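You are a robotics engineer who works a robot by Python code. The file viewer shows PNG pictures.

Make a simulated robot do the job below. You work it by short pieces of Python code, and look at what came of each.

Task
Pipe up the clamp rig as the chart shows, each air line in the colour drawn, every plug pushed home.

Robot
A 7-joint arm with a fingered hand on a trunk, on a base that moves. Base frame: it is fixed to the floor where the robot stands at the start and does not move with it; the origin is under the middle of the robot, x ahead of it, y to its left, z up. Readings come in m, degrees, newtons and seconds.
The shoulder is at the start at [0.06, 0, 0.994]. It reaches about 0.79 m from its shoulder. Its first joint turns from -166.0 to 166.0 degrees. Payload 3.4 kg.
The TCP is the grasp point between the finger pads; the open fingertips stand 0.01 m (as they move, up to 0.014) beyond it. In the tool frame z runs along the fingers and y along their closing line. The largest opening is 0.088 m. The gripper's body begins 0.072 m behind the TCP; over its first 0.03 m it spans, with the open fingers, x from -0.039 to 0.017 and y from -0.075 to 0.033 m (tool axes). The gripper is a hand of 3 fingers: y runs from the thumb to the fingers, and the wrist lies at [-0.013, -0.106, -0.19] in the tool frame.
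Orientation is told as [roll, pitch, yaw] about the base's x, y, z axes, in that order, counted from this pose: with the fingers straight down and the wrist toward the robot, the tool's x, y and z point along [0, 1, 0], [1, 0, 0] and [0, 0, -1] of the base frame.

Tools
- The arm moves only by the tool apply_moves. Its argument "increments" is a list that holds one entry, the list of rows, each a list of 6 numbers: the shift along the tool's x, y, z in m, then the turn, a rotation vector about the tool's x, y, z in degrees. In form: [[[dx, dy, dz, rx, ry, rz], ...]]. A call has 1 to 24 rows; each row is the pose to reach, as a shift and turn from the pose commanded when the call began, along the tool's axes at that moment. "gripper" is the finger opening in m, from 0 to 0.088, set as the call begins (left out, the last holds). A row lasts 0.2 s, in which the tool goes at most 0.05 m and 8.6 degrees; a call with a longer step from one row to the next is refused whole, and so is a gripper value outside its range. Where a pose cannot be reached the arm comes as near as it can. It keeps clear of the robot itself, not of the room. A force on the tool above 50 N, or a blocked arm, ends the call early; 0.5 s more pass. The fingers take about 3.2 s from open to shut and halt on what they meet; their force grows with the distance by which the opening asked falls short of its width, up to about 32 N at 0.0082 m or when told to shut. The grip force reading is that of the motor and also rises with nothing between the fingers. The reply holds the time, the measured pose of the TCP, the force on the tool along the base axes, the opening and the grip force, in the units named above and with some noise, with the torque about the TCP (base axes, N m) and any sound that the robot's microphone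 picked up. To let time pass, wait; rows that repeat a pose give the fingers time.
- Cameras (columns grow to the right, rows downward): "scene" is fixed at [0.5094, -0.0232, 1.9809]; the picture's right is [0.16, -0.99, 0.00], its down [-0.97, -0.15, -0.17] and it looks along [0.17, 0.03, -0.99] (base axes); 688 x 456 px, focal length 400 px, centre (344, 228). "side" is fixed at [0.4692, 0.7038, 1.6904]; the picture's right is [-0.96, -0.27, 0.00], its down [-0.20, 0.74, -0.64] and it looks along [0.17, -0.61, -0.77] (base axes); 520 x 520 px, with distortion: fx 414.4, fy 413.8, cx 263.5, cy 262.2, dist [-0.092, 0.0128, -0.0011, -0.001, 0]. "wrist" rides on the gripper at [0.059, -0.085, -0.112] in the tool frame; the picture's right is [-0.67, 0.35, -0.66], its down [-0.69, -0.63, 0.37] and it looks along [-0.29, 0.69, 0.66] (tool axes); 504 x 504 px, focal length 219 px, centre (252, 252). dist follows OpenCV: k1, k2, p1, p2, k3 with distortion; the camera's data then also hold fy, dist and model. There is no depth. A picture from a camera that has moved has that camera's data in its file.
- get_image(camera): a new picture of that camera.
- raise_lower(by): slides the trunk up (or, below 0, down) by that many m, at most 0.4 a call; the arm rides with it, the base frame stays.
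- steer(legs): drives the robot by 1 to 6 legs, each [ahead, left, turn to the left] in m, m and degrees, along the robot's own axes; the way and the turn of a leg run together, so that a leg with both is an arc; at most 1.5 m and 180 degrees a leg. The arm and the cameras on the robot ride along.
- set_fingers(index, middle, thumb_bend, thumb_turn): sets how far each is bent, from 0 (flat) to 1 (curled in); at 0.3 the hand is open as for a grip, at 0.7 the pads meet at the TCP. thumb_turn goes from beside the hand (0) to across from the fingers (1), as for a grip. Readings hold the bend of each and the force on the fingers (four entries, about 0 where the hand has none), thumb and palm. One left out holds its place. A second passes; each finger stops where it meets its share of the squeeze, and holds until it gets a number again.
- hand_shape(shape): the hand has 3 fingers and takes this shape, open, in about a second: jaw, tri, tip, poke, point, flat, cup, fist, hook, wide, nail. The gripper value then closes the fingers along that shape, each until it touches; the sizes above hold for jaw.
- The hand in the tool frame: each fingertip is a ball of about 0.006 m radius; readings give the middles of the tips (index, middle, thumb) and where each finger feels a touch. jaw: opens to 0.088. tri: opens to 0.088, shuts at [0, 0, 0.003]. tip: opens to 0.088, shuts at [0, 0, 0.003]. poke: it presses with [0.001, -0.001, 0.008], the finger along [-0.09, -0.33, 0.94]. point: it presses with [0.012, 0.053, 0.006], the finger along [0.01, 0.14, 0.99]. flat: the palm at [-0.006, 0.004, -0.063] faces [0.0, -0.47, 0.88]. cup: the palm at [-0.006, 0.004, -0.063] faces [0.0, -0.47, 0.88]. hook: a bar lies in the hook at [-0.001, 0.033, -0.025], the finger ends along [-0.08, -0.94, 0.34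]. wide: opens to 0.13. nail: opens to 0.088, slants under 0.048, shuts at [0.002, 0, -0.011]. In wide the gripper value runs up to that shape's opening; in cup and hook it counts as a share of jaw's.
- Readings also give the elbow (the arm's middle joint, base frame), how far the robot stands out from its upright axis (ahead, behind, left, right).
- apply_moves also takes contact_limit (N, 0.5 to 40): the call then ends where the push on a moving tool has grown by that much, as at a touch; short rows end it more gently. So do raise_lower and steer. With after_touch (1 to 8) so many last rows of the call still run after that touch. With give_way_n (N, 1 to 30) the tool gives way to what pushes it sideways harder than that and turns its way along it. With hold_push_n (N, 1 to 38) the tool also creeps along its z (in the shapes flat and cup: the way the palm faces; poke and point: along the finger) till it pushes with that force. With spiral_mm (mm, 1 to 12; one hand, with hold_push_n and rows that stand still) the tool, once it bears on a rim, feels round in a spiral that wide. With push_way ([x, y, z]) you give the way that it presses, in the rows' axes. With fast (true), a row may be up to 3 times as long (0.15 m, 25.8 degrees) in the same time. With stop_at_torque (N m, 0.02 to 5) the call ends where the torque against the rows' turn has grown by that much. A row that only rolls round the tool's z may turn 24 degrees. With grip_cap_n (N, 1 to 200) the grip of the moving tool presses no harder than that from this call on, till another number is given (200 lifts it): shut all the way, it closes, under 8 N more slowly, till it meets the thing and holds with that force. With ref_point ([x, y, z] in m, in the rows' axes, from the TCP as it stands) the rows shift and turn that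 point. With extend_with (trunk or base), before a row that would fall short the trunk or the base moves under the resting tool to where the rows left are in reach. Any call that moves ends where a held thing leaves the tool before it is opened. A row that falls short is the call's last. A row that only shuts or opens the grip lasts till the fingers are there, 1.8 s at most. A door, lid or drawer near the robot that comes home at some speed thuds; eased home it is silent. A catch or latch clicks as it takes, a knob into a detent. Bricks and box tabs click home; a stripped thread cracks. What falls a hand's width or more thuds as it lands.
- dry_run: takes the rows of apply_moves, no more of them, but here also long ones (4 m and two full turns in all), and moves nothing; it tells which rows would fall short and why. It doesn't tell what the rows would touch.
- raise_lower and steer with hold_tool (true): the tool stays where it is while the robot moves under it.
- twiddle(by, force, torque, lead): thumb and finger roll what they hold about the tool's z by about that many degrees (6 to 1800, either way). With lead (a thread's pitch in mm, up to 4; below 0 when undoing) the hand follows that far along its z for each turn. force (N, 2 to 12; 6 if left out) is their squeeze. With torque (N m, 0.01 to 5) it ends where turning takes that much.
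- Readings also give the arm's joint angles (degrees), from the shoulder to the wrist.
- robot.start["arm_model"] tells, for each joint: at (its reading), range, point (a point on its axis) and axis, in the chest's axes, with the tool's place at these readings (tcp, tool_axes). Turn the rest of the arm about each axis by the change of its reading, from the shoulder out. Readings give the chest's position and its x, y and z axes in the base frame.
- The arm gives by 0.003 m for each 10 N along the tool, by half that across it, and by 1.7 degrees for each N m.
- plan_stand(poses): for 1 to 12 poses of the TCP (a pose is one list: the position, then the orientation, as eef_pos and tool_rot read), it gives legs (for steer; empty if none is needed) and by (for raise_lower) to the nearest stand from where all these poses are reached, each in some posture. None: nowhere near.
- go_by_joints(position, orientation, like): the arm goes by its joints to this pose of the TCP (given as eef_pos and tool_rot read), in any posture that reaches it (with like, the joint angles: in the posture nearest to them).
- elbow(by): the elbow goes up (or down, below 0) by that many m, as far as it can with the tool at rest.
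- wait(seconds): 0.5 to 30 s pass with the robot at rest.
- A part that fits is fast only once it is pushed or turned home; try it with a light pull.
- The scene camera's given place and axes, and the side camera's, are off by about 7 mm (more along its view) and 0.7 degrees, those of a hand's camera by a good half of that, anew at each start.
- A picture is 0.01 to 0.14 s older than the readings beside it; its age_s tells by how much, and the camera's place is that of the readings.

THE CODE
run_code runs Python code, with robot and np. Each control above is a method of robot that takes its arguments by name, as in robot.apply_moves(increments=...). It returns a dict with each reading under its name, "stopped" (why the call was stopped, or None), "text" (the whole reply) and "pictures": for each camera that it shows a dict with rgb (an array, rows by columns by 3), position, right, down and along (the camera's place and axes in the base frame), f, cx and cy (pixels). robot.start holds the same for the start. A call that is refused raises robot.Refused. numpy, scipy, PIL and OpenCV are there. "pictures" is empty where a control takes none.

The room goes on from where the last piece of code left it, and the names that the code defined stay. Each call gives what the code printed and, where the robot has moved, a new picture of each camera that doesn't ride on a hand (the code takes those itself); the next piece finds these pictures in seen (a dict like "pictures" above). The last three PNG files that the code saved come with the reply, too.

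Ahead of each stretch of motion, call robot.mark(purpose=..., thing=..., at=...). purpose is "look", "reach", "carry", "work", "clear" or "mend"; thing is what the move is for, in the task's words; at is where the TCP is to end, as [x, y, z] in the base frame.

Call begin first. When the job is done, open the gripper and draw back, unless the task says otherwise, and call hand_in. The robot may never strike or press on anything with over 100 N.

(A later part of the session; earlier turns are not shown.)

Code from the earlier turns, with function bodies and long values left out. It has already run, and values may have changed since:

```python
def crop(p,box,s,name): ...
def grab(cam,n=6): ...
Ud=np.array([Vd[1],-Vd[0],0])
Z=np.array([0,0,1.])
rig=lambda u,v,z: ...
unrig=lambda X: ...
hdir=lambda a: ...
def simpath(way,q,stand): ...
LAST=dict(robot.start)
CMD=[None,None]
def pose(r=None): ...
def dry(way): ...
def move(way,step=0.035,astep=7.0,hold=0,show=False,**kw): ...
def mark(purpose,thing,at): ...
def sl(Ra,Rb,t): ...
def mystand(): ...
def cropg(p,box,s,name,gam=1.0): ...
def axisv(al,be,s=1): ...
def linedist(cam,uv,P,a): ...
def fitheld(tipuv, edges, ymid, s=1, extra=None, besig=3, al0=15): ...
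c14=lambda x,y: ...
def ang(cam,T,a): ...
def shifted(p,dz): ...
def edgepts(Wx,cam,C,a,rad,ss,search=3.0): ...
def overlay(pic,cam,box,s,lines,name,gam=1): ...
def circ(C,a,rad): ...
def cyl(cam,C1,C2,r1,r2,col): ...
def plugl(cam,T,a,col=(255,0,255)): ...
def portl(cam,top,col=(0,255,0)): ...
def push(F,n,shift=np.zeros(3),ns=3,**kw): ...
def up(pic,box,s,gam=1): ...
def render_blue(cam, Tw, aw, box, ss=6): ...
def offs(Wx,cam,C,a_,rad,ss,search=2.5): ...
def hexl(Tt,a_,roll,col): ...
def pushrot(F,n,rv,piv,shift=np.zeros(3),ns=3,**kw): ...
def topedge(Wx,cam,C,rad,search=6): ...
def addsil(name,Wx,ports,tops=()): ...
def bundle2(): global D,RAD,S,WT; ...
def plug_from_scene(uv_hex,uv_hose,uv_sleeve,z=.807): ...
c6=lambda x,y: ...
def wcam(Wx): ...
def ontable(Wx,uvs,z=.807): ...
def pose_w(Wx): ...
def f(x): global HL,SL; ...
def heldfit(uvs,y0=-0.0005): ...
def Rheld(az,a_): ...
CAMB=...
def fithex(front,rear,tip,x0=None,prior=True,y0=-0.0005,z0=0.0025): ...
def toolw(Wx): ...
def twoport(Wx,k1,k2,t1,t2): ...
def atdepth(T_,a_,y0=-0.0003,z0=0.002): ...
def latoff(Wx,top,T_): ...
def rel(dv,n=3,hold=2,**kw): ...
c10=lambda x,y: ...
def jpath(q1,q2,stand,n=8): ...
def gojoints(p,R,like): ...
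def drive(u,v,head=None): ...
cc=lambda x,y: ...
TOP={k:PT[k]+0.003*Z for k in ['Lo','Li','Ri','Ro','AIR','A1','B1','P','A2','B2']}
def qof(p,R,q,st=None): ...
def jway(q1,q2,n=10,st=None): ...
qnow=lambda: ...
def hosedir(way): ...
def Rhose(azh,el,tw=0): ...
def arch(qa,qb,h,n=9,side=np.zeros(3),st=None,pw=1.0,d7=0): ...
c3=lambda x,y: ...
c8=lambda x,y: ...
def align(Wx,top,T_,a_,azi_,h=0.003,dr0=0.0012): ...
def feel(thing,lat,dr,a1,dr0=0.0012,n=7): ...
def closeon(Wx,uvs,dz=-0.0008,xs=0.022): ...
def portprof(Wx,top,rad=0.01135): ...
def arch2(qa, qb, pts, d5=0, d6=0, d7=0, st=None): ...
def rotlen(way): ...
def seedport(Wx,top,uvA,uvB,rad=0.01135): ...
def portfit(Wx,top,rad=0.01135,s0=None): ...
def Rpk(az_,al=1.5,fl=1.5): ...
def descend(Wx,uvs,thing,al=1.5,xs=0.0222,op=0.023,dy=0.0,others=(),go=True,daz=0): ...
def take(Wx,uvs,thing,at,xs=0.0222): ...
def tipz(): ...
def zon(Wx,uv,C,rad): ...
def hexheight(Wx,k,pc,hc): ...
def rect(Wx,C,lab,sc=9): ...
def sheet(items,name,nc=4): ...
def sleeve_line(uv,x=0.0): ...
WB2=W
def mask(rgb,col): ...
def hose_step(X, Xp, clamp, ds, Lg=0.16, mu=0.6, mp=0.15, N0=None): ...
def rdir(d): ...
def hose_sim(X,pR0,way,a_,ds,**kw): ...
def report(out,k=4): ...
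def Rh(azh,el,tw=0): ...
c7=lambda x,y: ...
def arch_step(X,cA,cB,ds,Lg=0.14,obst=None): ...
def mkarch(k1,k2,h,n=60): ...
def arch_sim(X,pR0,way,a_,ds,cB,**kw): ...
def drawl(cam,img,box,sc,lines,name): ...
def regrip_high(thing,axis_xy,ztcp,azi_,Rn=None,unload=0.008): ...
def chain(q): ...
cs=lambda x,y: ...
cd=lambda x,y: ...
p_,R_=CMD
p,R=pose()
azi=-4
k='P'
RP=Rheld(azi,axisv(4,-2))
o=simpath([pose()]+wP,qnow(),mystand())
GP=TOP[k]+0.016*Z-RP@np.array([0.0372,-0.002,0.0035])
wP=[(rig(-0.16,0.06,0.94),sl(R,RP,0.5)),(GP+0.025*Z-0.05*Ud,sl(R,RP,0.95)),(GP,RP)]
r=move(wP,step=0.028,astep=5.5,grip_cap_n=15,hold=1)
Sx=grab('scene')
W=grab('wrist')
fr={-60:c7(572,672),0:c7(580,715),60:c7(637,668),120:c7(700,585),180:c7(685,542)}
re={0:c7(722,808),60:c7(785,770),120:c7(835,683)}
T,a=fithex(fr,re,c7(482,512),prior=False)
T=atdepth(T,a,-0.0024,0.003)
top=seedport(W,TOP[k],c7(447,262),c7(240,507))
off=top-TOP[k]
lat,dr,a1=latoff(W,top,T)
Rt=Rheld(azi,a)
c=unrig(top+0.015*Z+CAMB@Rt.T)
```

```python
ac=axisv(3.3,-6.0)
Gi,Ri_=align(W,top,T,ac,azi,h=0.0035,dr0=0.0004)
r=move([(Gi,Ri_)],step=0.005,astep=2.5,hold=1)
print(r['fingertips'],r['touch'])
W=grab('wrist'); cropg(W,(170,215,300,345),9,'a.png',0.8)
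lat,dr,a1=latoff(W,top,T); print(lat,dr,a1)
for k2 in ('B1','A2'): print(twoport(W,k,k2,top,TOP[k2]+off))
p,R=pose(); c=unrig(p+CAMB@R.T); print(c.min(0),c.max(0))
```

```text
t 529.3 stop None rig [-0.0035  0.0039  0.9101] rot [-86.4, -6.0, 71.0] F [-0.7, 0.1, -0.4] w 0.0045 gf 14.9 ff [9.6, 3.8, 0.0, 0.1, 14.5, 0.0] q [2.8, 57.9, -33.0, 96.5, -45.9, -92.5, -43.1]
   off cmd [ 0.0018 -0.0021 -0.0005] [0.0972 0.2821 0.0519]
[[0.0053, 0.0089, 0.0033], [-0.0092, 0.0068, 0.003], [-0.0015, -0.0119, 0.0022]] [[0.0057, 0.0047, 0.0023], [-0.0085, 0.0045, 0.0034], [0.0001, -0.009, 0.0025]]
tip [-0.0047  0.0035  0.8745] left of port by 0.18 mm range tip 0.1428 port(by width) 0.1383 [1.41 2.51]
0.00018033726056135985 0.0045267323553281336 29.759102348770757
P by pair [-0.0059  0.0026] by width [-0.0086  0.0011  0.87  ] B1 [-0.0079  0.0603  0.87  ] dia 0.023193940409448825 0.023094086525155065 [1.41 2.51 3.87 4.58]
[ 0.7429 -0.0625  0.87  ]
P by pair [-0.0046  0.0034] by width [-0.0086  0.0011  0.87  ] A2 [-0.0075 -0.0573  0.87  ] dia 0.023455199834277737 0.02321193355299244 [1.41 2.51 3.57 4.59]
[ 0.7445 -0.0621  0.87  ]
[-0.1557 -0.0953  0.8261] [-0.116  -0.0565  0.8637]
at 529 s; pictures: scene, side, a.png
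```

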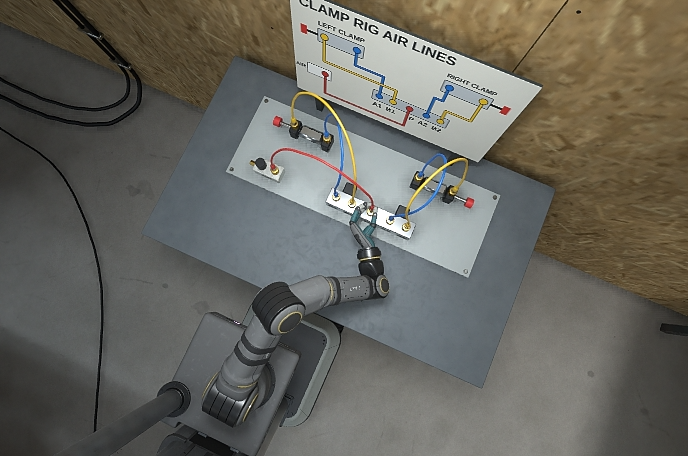

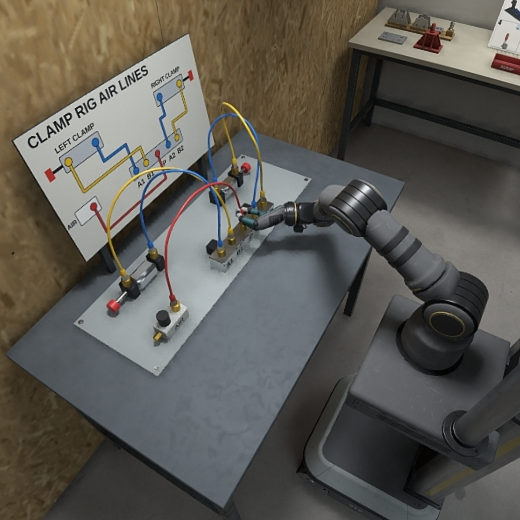

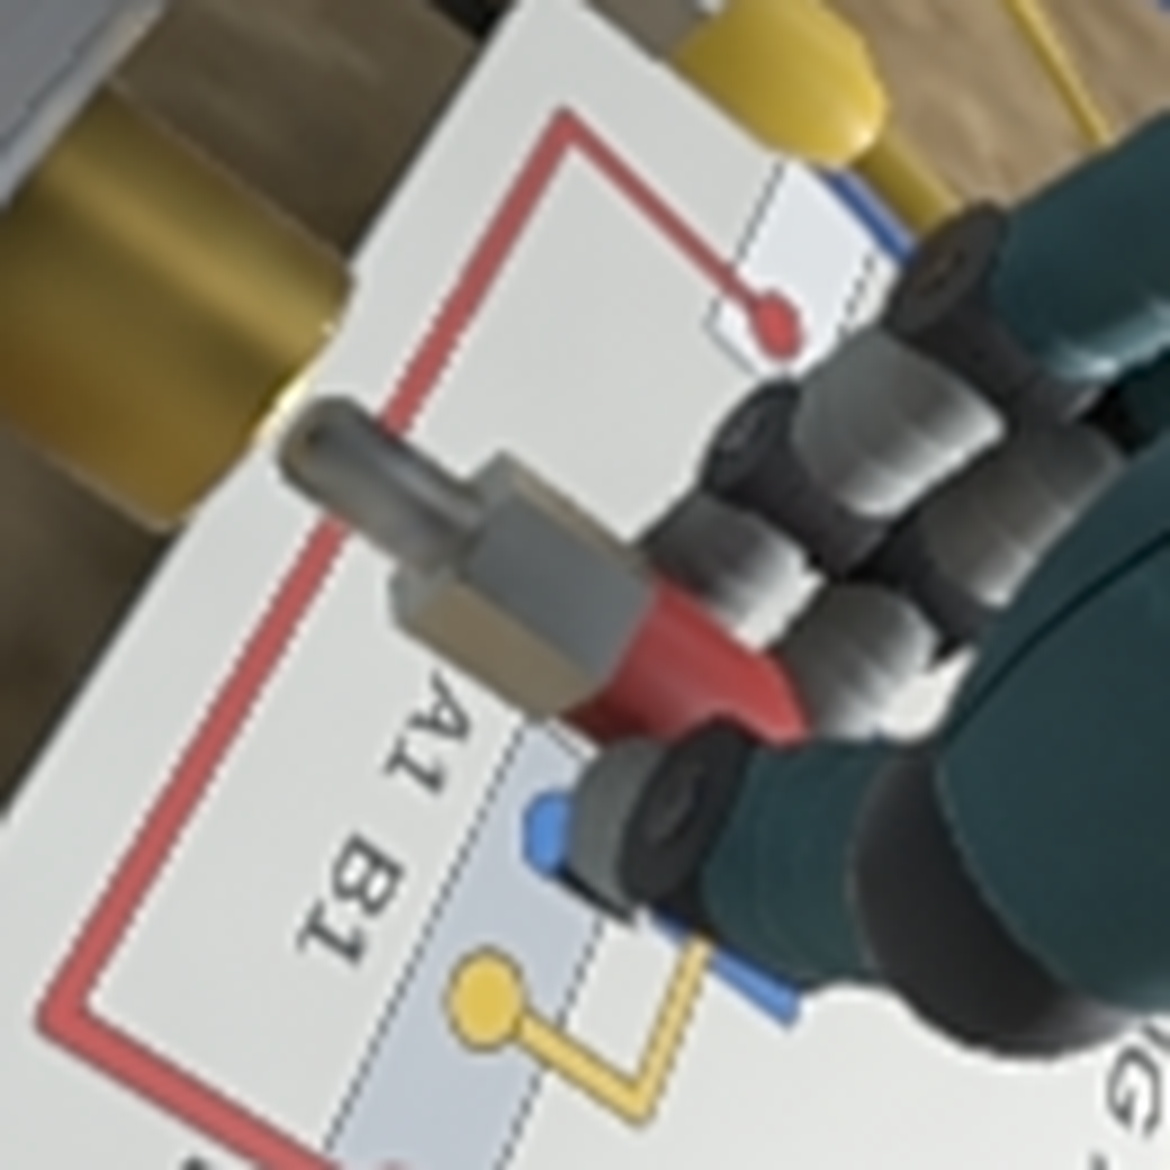

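```python
dz=feel('red air line plug into P',lat,0.0002,a1,dr0=0,n=9)
if tipz()<top[2]-0.0025:
    p,R=pose(); axP=p+R@T
    r=pushrot(23,11,np.radians(1.5)*hdir(a1+90),p+R@(T*0.5),-0.0018*hdir(azi+90),5,grip_cap_n=28)
    print('tipz',tipz(), r['torque'],r['fingertips'],[l for l in r['text'].split('\n') if 'heard' in l])
W=grab('wrist'); cropg(W,(170,215,300,345),9,'a.png',0.8)
sheet([(W,top,'P'),(WB2,TOP['B2'],'B2')],'b.png')
p,R=pose(); c=unrig(p+CAMB@R.T); print(c.min(0),c.max(0))
```

```text
t 531.2 stop None rig [-0.0042  0.0044  0.9035] rot [-86.5, -6.1, 71.1] F [0.1, -0.1, 3.3] w 0.0045 gf 15.1 ff [9.2, 4.7, 0.0, 0.0, 14.8, 0.0] q [3.3, 59.2, -32.5, 95.8, -45.6, -92.9, -43.7]
  meanF [-0.21, 0.22, 0.94] touch [[0.0048, 0.0048, 0.0026], [-0.008, 0.004, 0.0024], [-0.0014, -0.0091, 0.0027]] | []
sank 0.00660000000000005
tip z 0.8674289680899726
t 533.7 stop None rig [-0.0052  0.0047  0.8908] rot [-85.7, -5.8, 71.3] F [1.4, 3.8, 16.2] w 0.0017 gf 28.5 ff [18.1, 12.4, 0.0, 0.0, 27.4, 0.0] q [3.8, 61.3, -32.0, 94.3, -45.6, -92.8, -43.9]
  meanF [0.95, 3.88, 14.61] touch [[0.0041, 0.004, 0.0046], [-0.007, 0.007, 0.0039], [-0.0077, -0.0081, 0.0016]] | []
tip z 0.8535072582609076
tipz 0.8535072582609076 [0.1, -0.06, 0.03] [[0.0048, 0.0078, 0.0046], [-0.0076, 0.0085, 0.0053], [-0.0088, -0.0106, 0.002]] []
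[-0.1577 -0.0956  0.8088] [-0.1179 -0.0567  0.8461]
at 534 s; pictures: scene, side, a.png, b.png
```

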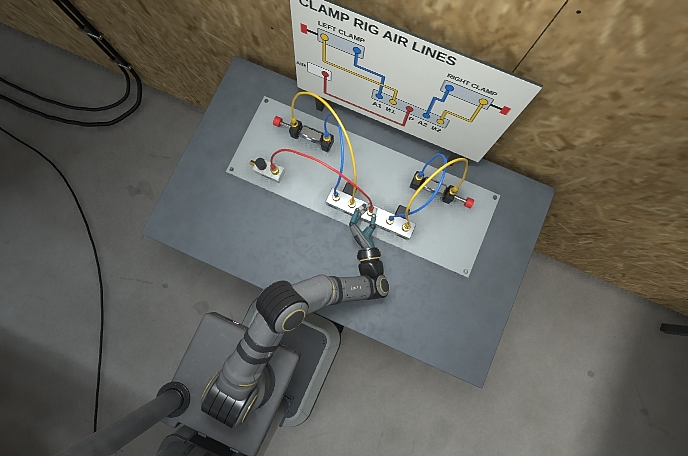

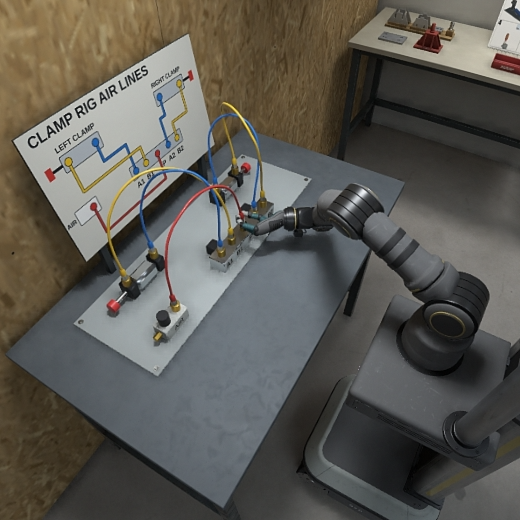

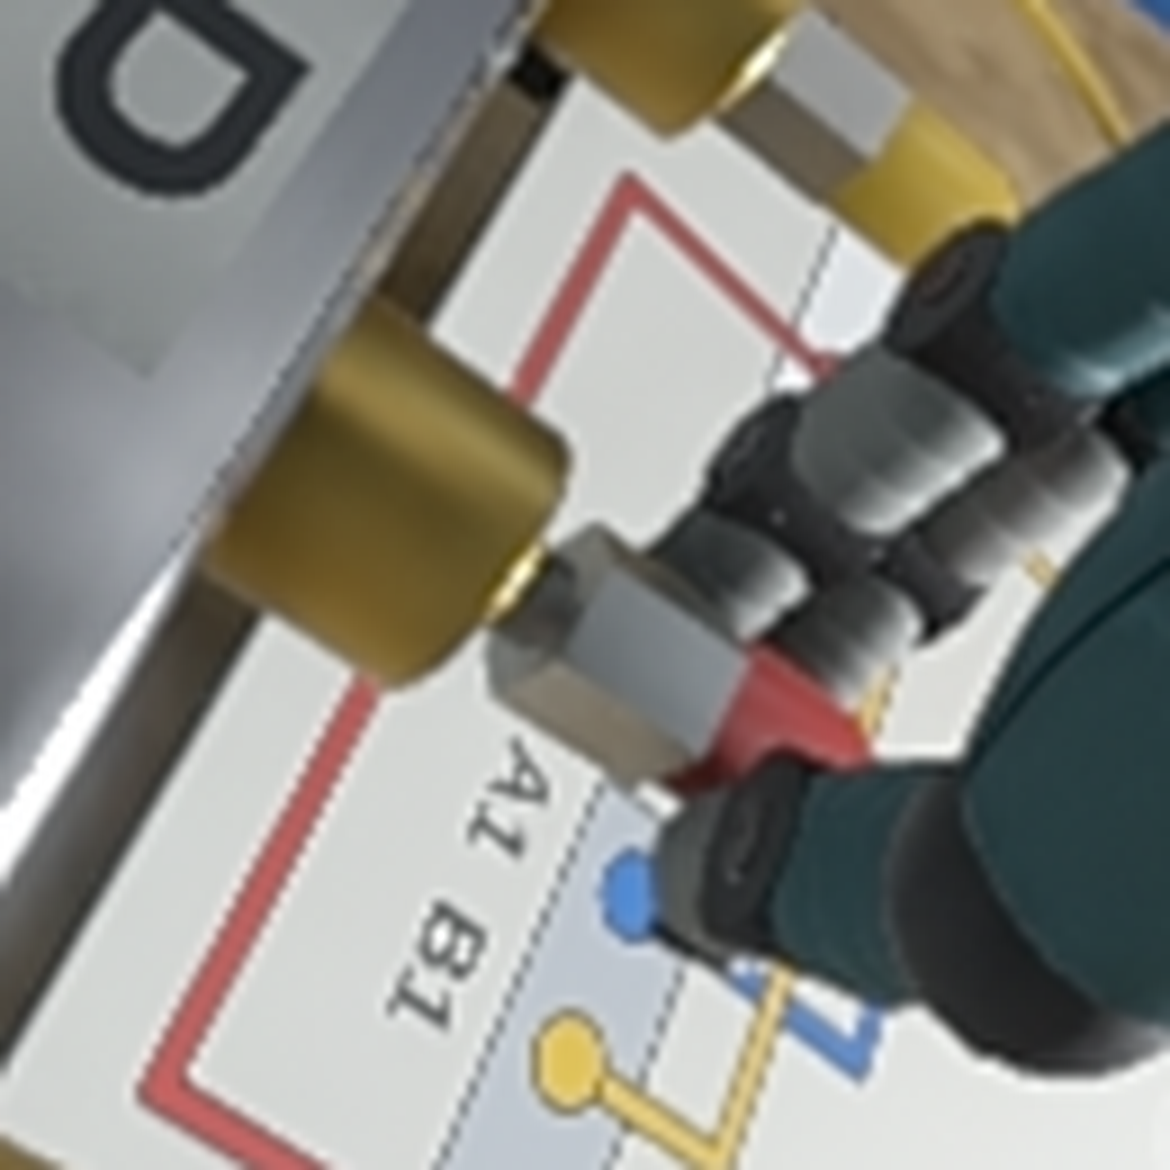

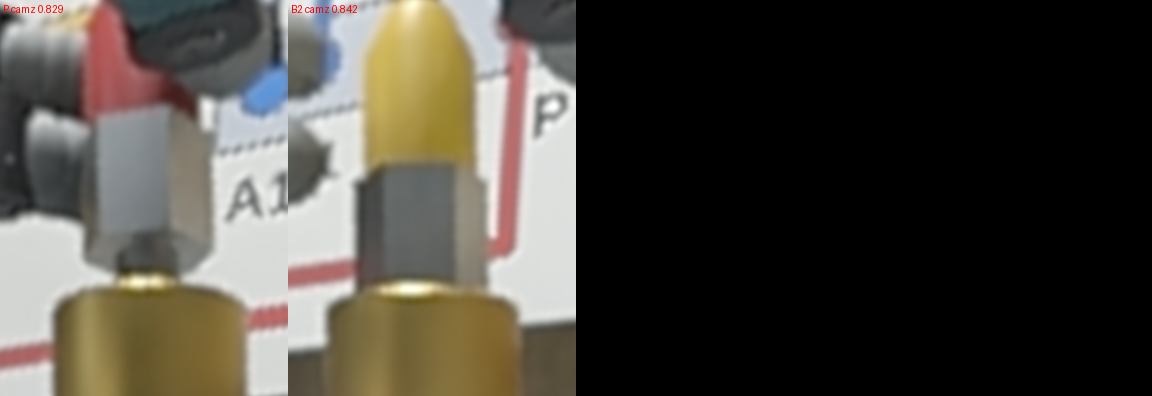

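```python
print(unrig(axP))
tgt=regrip_high('red air line plug in P, new grip higher on the sleeve',axP-0.001*hdir(azi+90),0.9035,azi,Rn=Rheld(azi,axisv(5.5,-2.5)),unload=0.007)
W=grab('wrist'); cropg(W,(170,215,300,345),9,'a.png',0.8)
sheet([(W,top,'P'),(WB2,TOP['B2'],'B2')],'b.png')
p,R=pose(); print('tgt-p',rdir(tgt-p))
tp=np.mean([twoport(W,k,k2,top,TOP[k2]+off) for k2 in ('B1','A2')],axis=0)
print('port axis in tool',R.T@(tp+0.0008*hdir(a1)+(p[2]-tp[2])*Z-p))
```

```text
[-0.0038  0.0036  0.8664]
t 535.0 stop None rig [-0.0041  0.0027  0.8904] rot [-85.1, -5.6, 71.2] F [1.0, -0.4, 0.2] w 0.0202 gf 0.1 ff [0.1, 0.1, 0.0, 0.1, 0.0, 0.0] q [3.8, 60.8, -32.4, 94.6, -46.1, -92.3, -43.5]
  meanF None []
cmd-meas [0. 0. 0.]
t 535.9 stop None rig [-0.0075 -0.0002  0.9038] rot [-84.3, -2.9, 70.9] F [0.1, 0.1, 0.1] w 0.0202 gf 0.1 ff [0.1, 0.1, 0.0, 0.0, 0.0, 0.0] q [2.2, 57.8, -34.5, 96.7, -48.1, -90.7, -43.2]
   off cmd [-0.0018 -0.001   0.0003] [ 0.4433  0.0586 -0.1747]
tgt-p [ 0.0015  0.0014 -0.0003]
P by pair [-0.0054  0.0033] by width [-0.0078  0.0019  0.87  ] B1 [-0.0075  0.0608  0.87  ] dia 0.02313073637793604 0.023104645230197295 [1.44 1.07 1.93 4.65]
P by pair [-0.004   0.0042] by width [-0.0078  0.0019  0.87  ] A2 [-0.0073 -0.0567  0.87  ] dia 0.02339172131259897 0.02327372418443623 [1.44 1.07 3.15 3.73]
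port axis in tool [-0.0001  0.0046  0.0031]
at 536 s; pictures: scene, side, a.png, b.png
```

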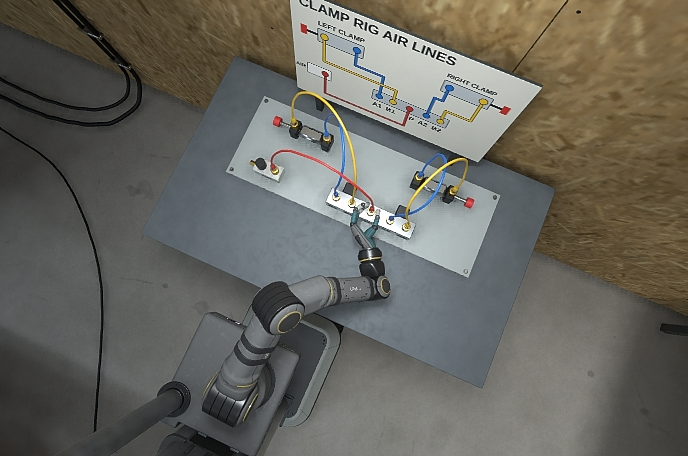

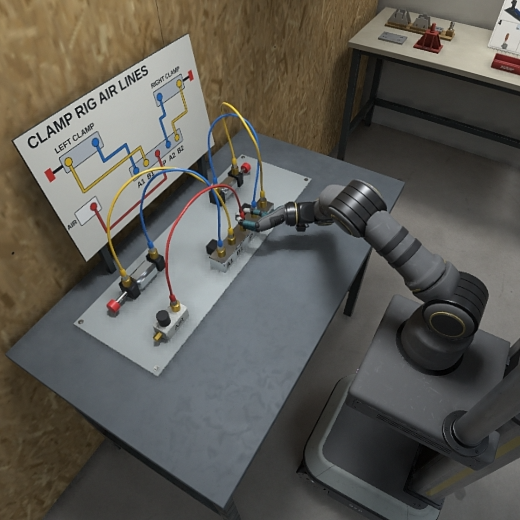

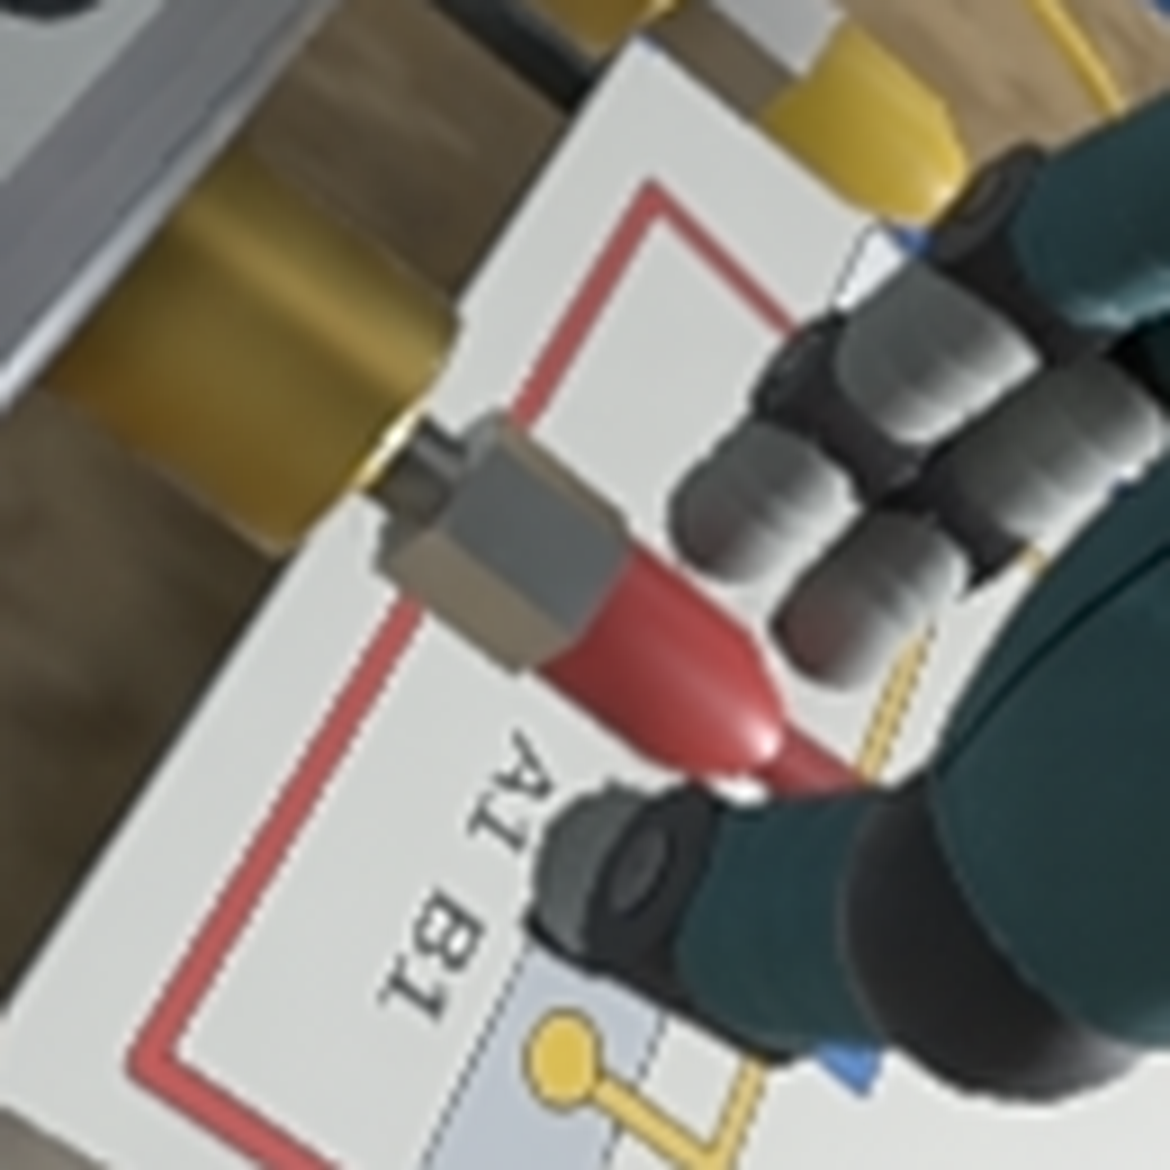

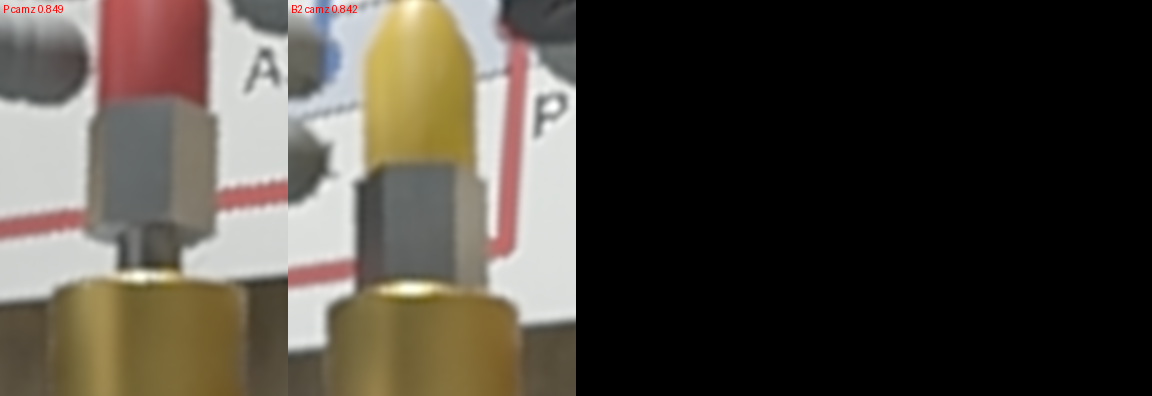

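```python
CMD[0]=pose()[0]
r=rel(0.0012*Z+0.0006*hdir(azi),n=1,hold=2,gripper=0.0,grip_cap_n=10); print(r['fingertips'],r.get('touch'))
tc=r.get('touch')
ok=tc is not None and tc[0] is not None and tc[2] is not None and 0.0005<tc[0][2]<0.006 and 0.0005<tc[2][2]<0.006
if ok:
    p,R=pose()
    mark('work','press the red air line plug home in P',p-0.010*Z)
    r=push(26,11,-0.0016*hdir(azi+90),7,grip_cap_n=28)
    print(r['fingertips'],r['torque'],[l for l in r['text'].split('\n') if 'heard' in l])
W=grab('wrist'); cropg(W,(170,215,300,345),9,'a.png',0.8)
sheet([(W,top,'P'),(WB2,TOP['B2'],'B2')],'b.png')
```

```text
t 537.7 stop None rig [-0.0061  0.0003  0.9042] rot [-84.3, -2.9, 71.0] F [-1.2, -0.2, 0.9] w 0.0039 gf 4.4 ff [2.7, 0.1, 0.0, 0.0, 5.9, 0.1] q [2.1, 57.6, -34.6, 96.6, -48.2, -90.5, -43.1]
  meanF [-0.94, 0.66, 0.18] []
[[0.0042, 0.0088, 0.0029], [-0.0107, 0.0066, 0.0036], [-0.0015, -0.011, 0.0031]] [[0.0051, 0.0053, 0.0031], None, [0.001, -0.0081, 0.0036]]
t 540.1 stop None rig [-0.0061  0.0007  0.8948] rot [-85.2, -3.0, 71.3] F [-1.4, 2.0, 23.6] w 0.0013 gf 27.8 ff [17.9, 9.5, 0.0, 0.0, 25.8, 0.0] q [3.1, 60.1, -33.5, 94.9, -47.1, -91.4, -44.5]
  meanF [-0.93, 2.96, 19.42] touch [[0.0037, 0.0055, 0.0028], [-0.0066, 0.0044, 0.0036], [-0.0041, -0.0072, 0.0028]] | ['heard: snap']
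[[0.0044, 0.0093, 0.003], [-0.0075, 0.0069, 0.0056], [-0.0051, -0.0097, 0.0022]] [0.03, -0.11, 0.03] ['heard: snap']
at 540 s; pictures: scene, side, a.png, b.png
```

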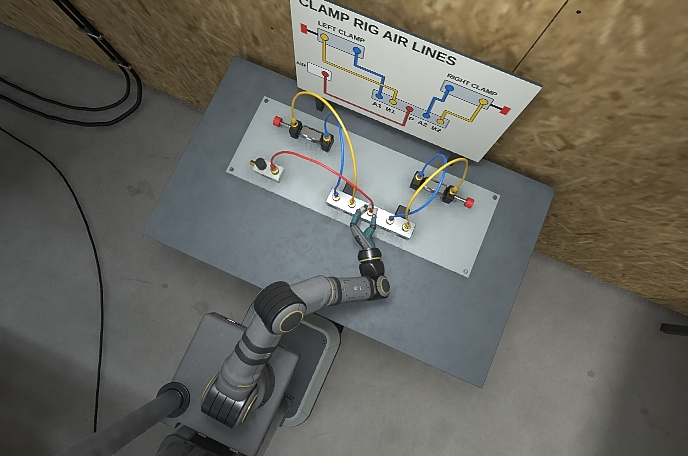

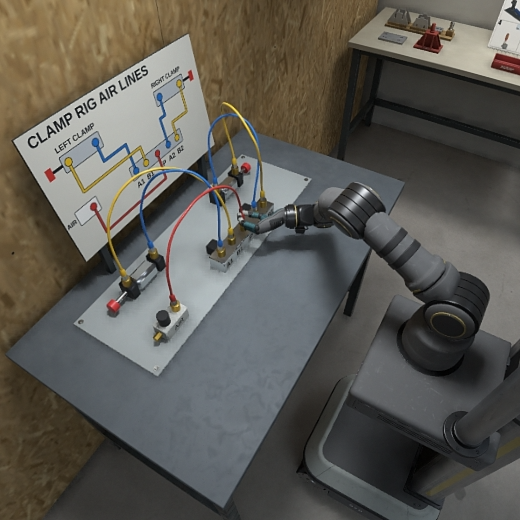

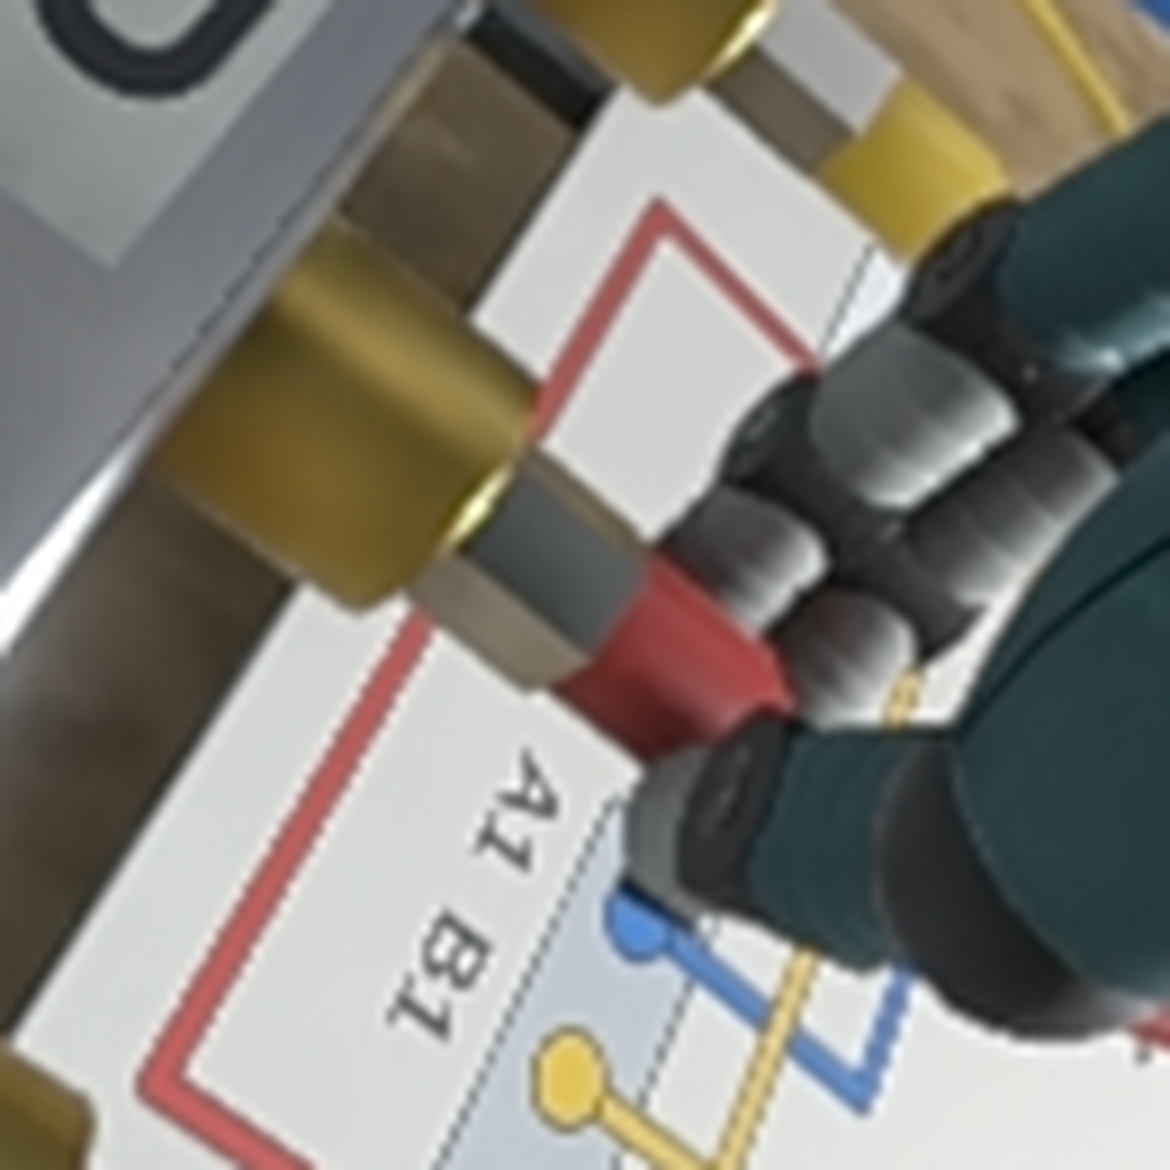

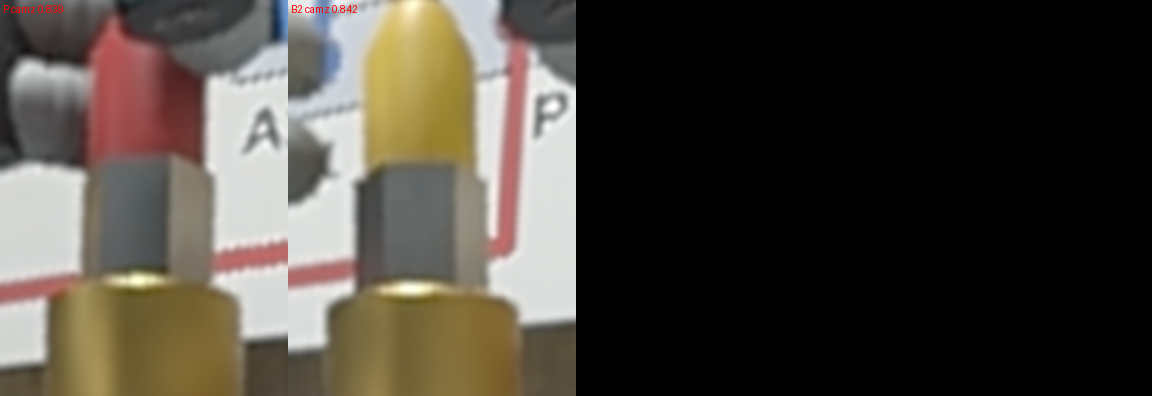

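```python
p,R=pose()
mark('work','light pull on the red air line plug in P',p)
r=rel(0.0055*Z+0.002*hdir(azi+90),n=2,hold=1,gripper=0.019,grip_cap_n=10)
p,R=pose(); axP=rig(-0.0044,0.0038,0.87); print('axis in tool',R.T@(np.r_[axP[:2],p[2]]-p))
CMD[0]=p
d=np.r_[axP[:2],0.8908]-0.0035*hdir(azi+90)-0.002*hdir(azi)-p; print(rdir(d))
r=rel(d,n=1,hold=2,gripper=0.0,grip_cap_n=13); print(r['fingertips'],r.get('touch'))
W=grab('wrist'); cropg(W,(170,215,300,345),9,'a.png',0.8); Wb0=W
if r['grip_width']>0.007:
    r=rel((r['contact_force'][2]+5.5)/1600*Z,n=2,hold=2); print(r['fingertips'],r.get('touch'))
W=grab('wrist')
sheet([(Wb0,top,'P'),(W,top,'P pulled'),(W,TOP['A2']+off,'A2'),(W,TOP['Ri']+off,'Ri')],'b.png')
```

```text
t 541.2 stop None rig [-0.0058  0.0023  0.8894] rot [-84.2, -3.0, 71.1] F [-0.2, 1.5, 0.2] w 0.0192 gf 0.0 ff [0.0, 0.1, 0.0, 0.0, 0.0, 0.1] q [2.8, 59.9, -33.5, 95.5, -47.3, -90.7, -44.3]
  meanF None []
axis in tool [-0.      0.0016  0.0013]
[-0.0009 -0.0018  0.0014]
t 542.5 stop None rig [-0.0063  0.0006  0.8918] rot [-84.3, -3.0, 71.1] F [0.5, 0.7, 1.0] w 0.0084 gf 12.6 ff [10.3, 3.5, 0.0, 0.0, 12.5, 0.1] q [3.0, 59.7, -33.7, 95.5, -47.6, -90.9, -44.0]
  meanF [0.67, 1.03, 0.34] []
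[[0.006, 0.0106, 0.0039], [-0.0091, 0.0106, 0.003], [-0.0005, -0.0104, 0.0016]] [[0.0055, 0.0073, 0.0039], [-0.0073, 0.006, 0.0021], [0.0011, -0.007, 0.0022]]
t 543.4 stop None rig [-0.0058  0.0003  0.8933] rot [-84.1, -3.1, 71.1] F [-1.4, -0.5, -7.5] w 0.007 gf 12.8 ff [9.5, 2.3, 0.0, 0.1, 12.2, 0.0] q [2.8, 59.1, -33.8, 95.9, -47.8, -90.7, -43.8]
  meanF [-0.11, 0.37, -6.39] []
[[0.007, 0.0096, 0.0035], [-0.009, 0.0094, 0.0031], [0.0021, -0.0108, 0.0023]] [[0.0058, 0.007, 0.0045], [-0.0071, 0.005, 0.0024], [0.0024, -0.0061, 0.0024]]
at 543 s; pictures: scene, side, a.png, b.png
```

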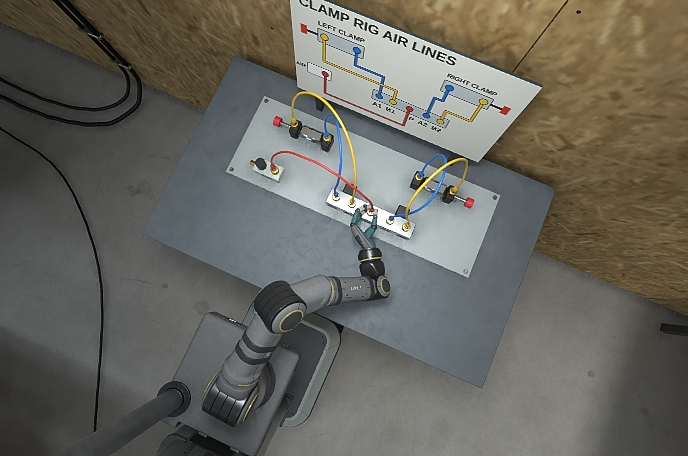

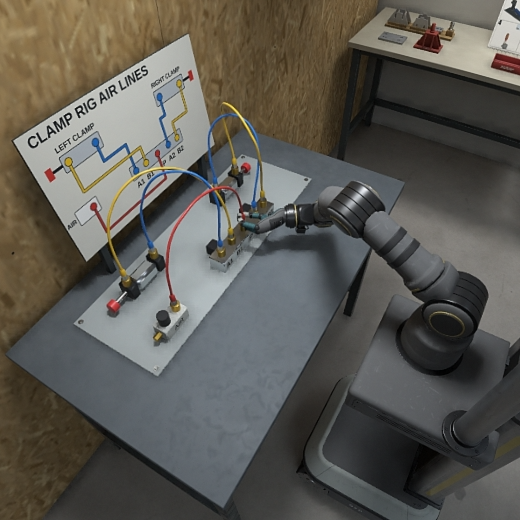

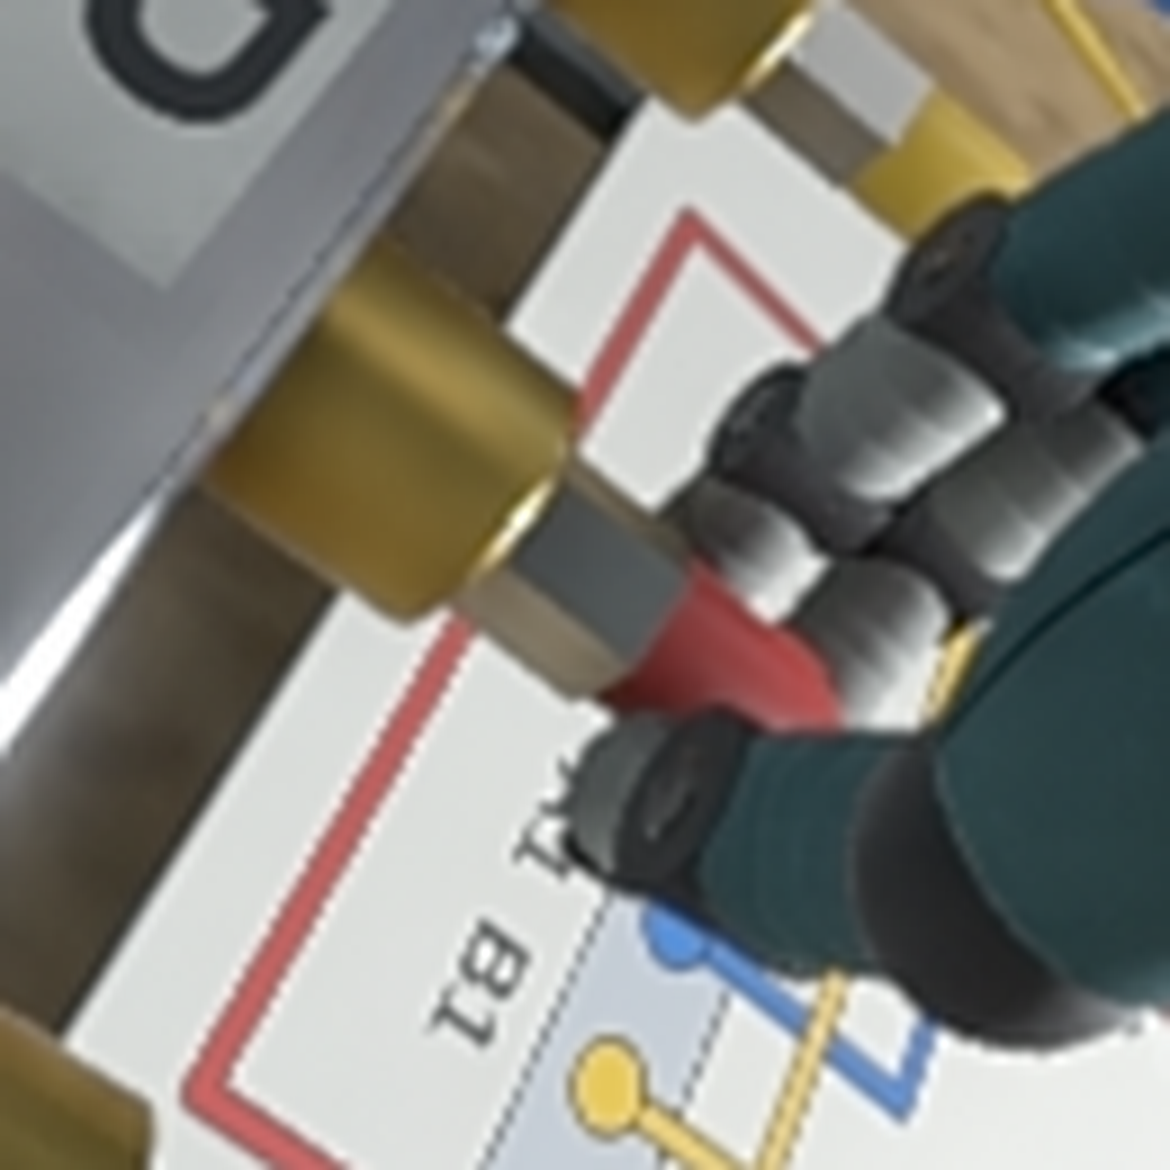

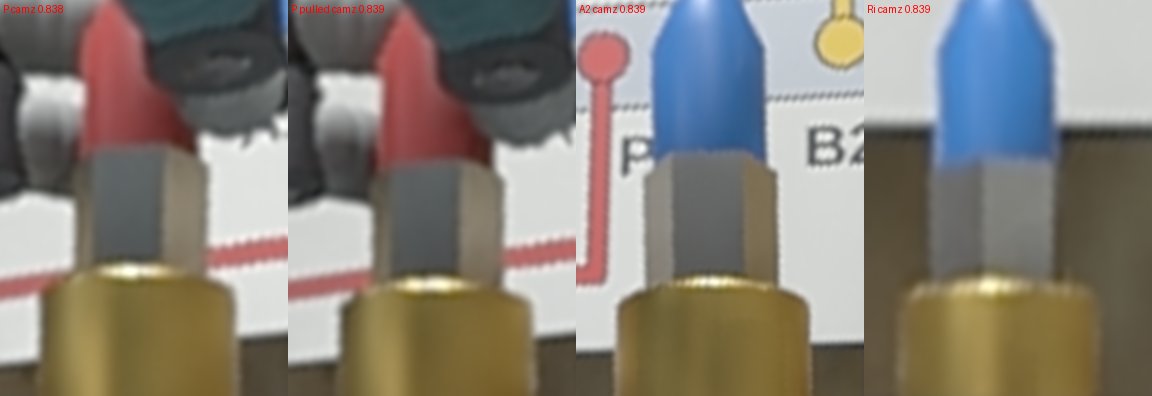

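```python
p,R=pose()
mark('clear','red air line plug in P',p-0.027*hdir(azi))
r=rel(-0.002*Z,n=1,hold=1,gripper=0.028,grip_cap_n=10)
WP=grab('wrist'); topP=top.copy()
CMD[0]=pose()[0]; p,R=CMD
axA=axP+TOP['A2']-TOP['P']; print(unrig(axA))
tgt=np.r_[axA[:2],0.8965]-0.003*hdir(azi+90)-0.0022*hdir(azi)
mark('reach','blue air line plug in A2',tgt)
way=[(p-0.027*hdir(azi)+0.003*Z,R),((p+tgt)/2-0.037*hdir(azi)+0.002*Z,R),(tgt-0.027*hdir(azi),R),(tgt,R)]
o=simpath([pose()]+way,qnow(),mystand()); print(o[0],o[1],o[2])
assert o[2]<0.002
r=move(way,step=0.012,astep=3,hold=1)
W=grab('wrist'); cropg(W,(170,215,300,345),9,'a.png',0.8)
k='A2'; top=TOP[k]+off
sheet([(WP,topP,'P'),(W,top,'A2'),(WB2,TOP['B2'],'B2')],'b.png')
p,R=pose(); print('tgt-p',rdir(tgt-p))
tp=np.mean([twoport(W,k,k2,top,TOP[k2]+off) for k2 in ('P','B2')],axis=0)
print('port axis in tool',R.T@(tp+0.0008*hdir(a1)+(p[2]-tp[2])*Z-p))
```

```text
t 544.4 stop None rig [-0.0065  0.      0.8938] rot [-84.3, -3.0, 71.2] F [0.2, -0.2, 0.3] w 0.0284 gf 0.0 ff [0.0, 0.0, 0.1, 0.0, 0.0, 0.1] q [2.9, 59.2, -33.8, 95.9, -47.8, -90.9, -44.1]
  meanF None []
[-0.0046 -0.0567  0.87  ]
[ 10.4312  63.9252 -35.7877  85.9939 -50.4671 -93.6219 -39.2589] 17.782349531476584 5.3444184009584126e-05
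t 547.2 stop None rig [-0.0058 -0.0585  0.8961] rot [-84.2, -3.0, 71.1] F [0.2, -0.1, -0.3] w 0.0285 gf 0.0 ff [0.0, 0.1, 0.0, 0.0, 0.0, 0.0] q [11.1, 63.8, -35.0, 85.7, -51.0, -93.3, -39.0]
   off cmd [ 0.0014  0.0007 -0.0004] [0.5701 0.1215 0.0303]
tgt-p [-0.0012 -0.001   0.0004]
A2 by pair [-0.0058 -0.0572] by width [-0.0046 -0.0564  0.87  ] P [-0.0002  0.0091  0.87  ] dia 0.02248207886296103 0.021775434781692107 [2.77 2.43 0.89 2.63]
A2 by pair [-0.0041 -0.0562] by width [-0.0046 -0.0564  0.87  ] B2 [-0.0071 -0.1065  0.87  ] dia 0.02277360865394154 0.02320969217829612 [2.77 2.43 3.42 4.25]
port axis in tool [-0.      0.0023  0.0014]
at 547 s; pictures: scene, side, a.png, b.png
```

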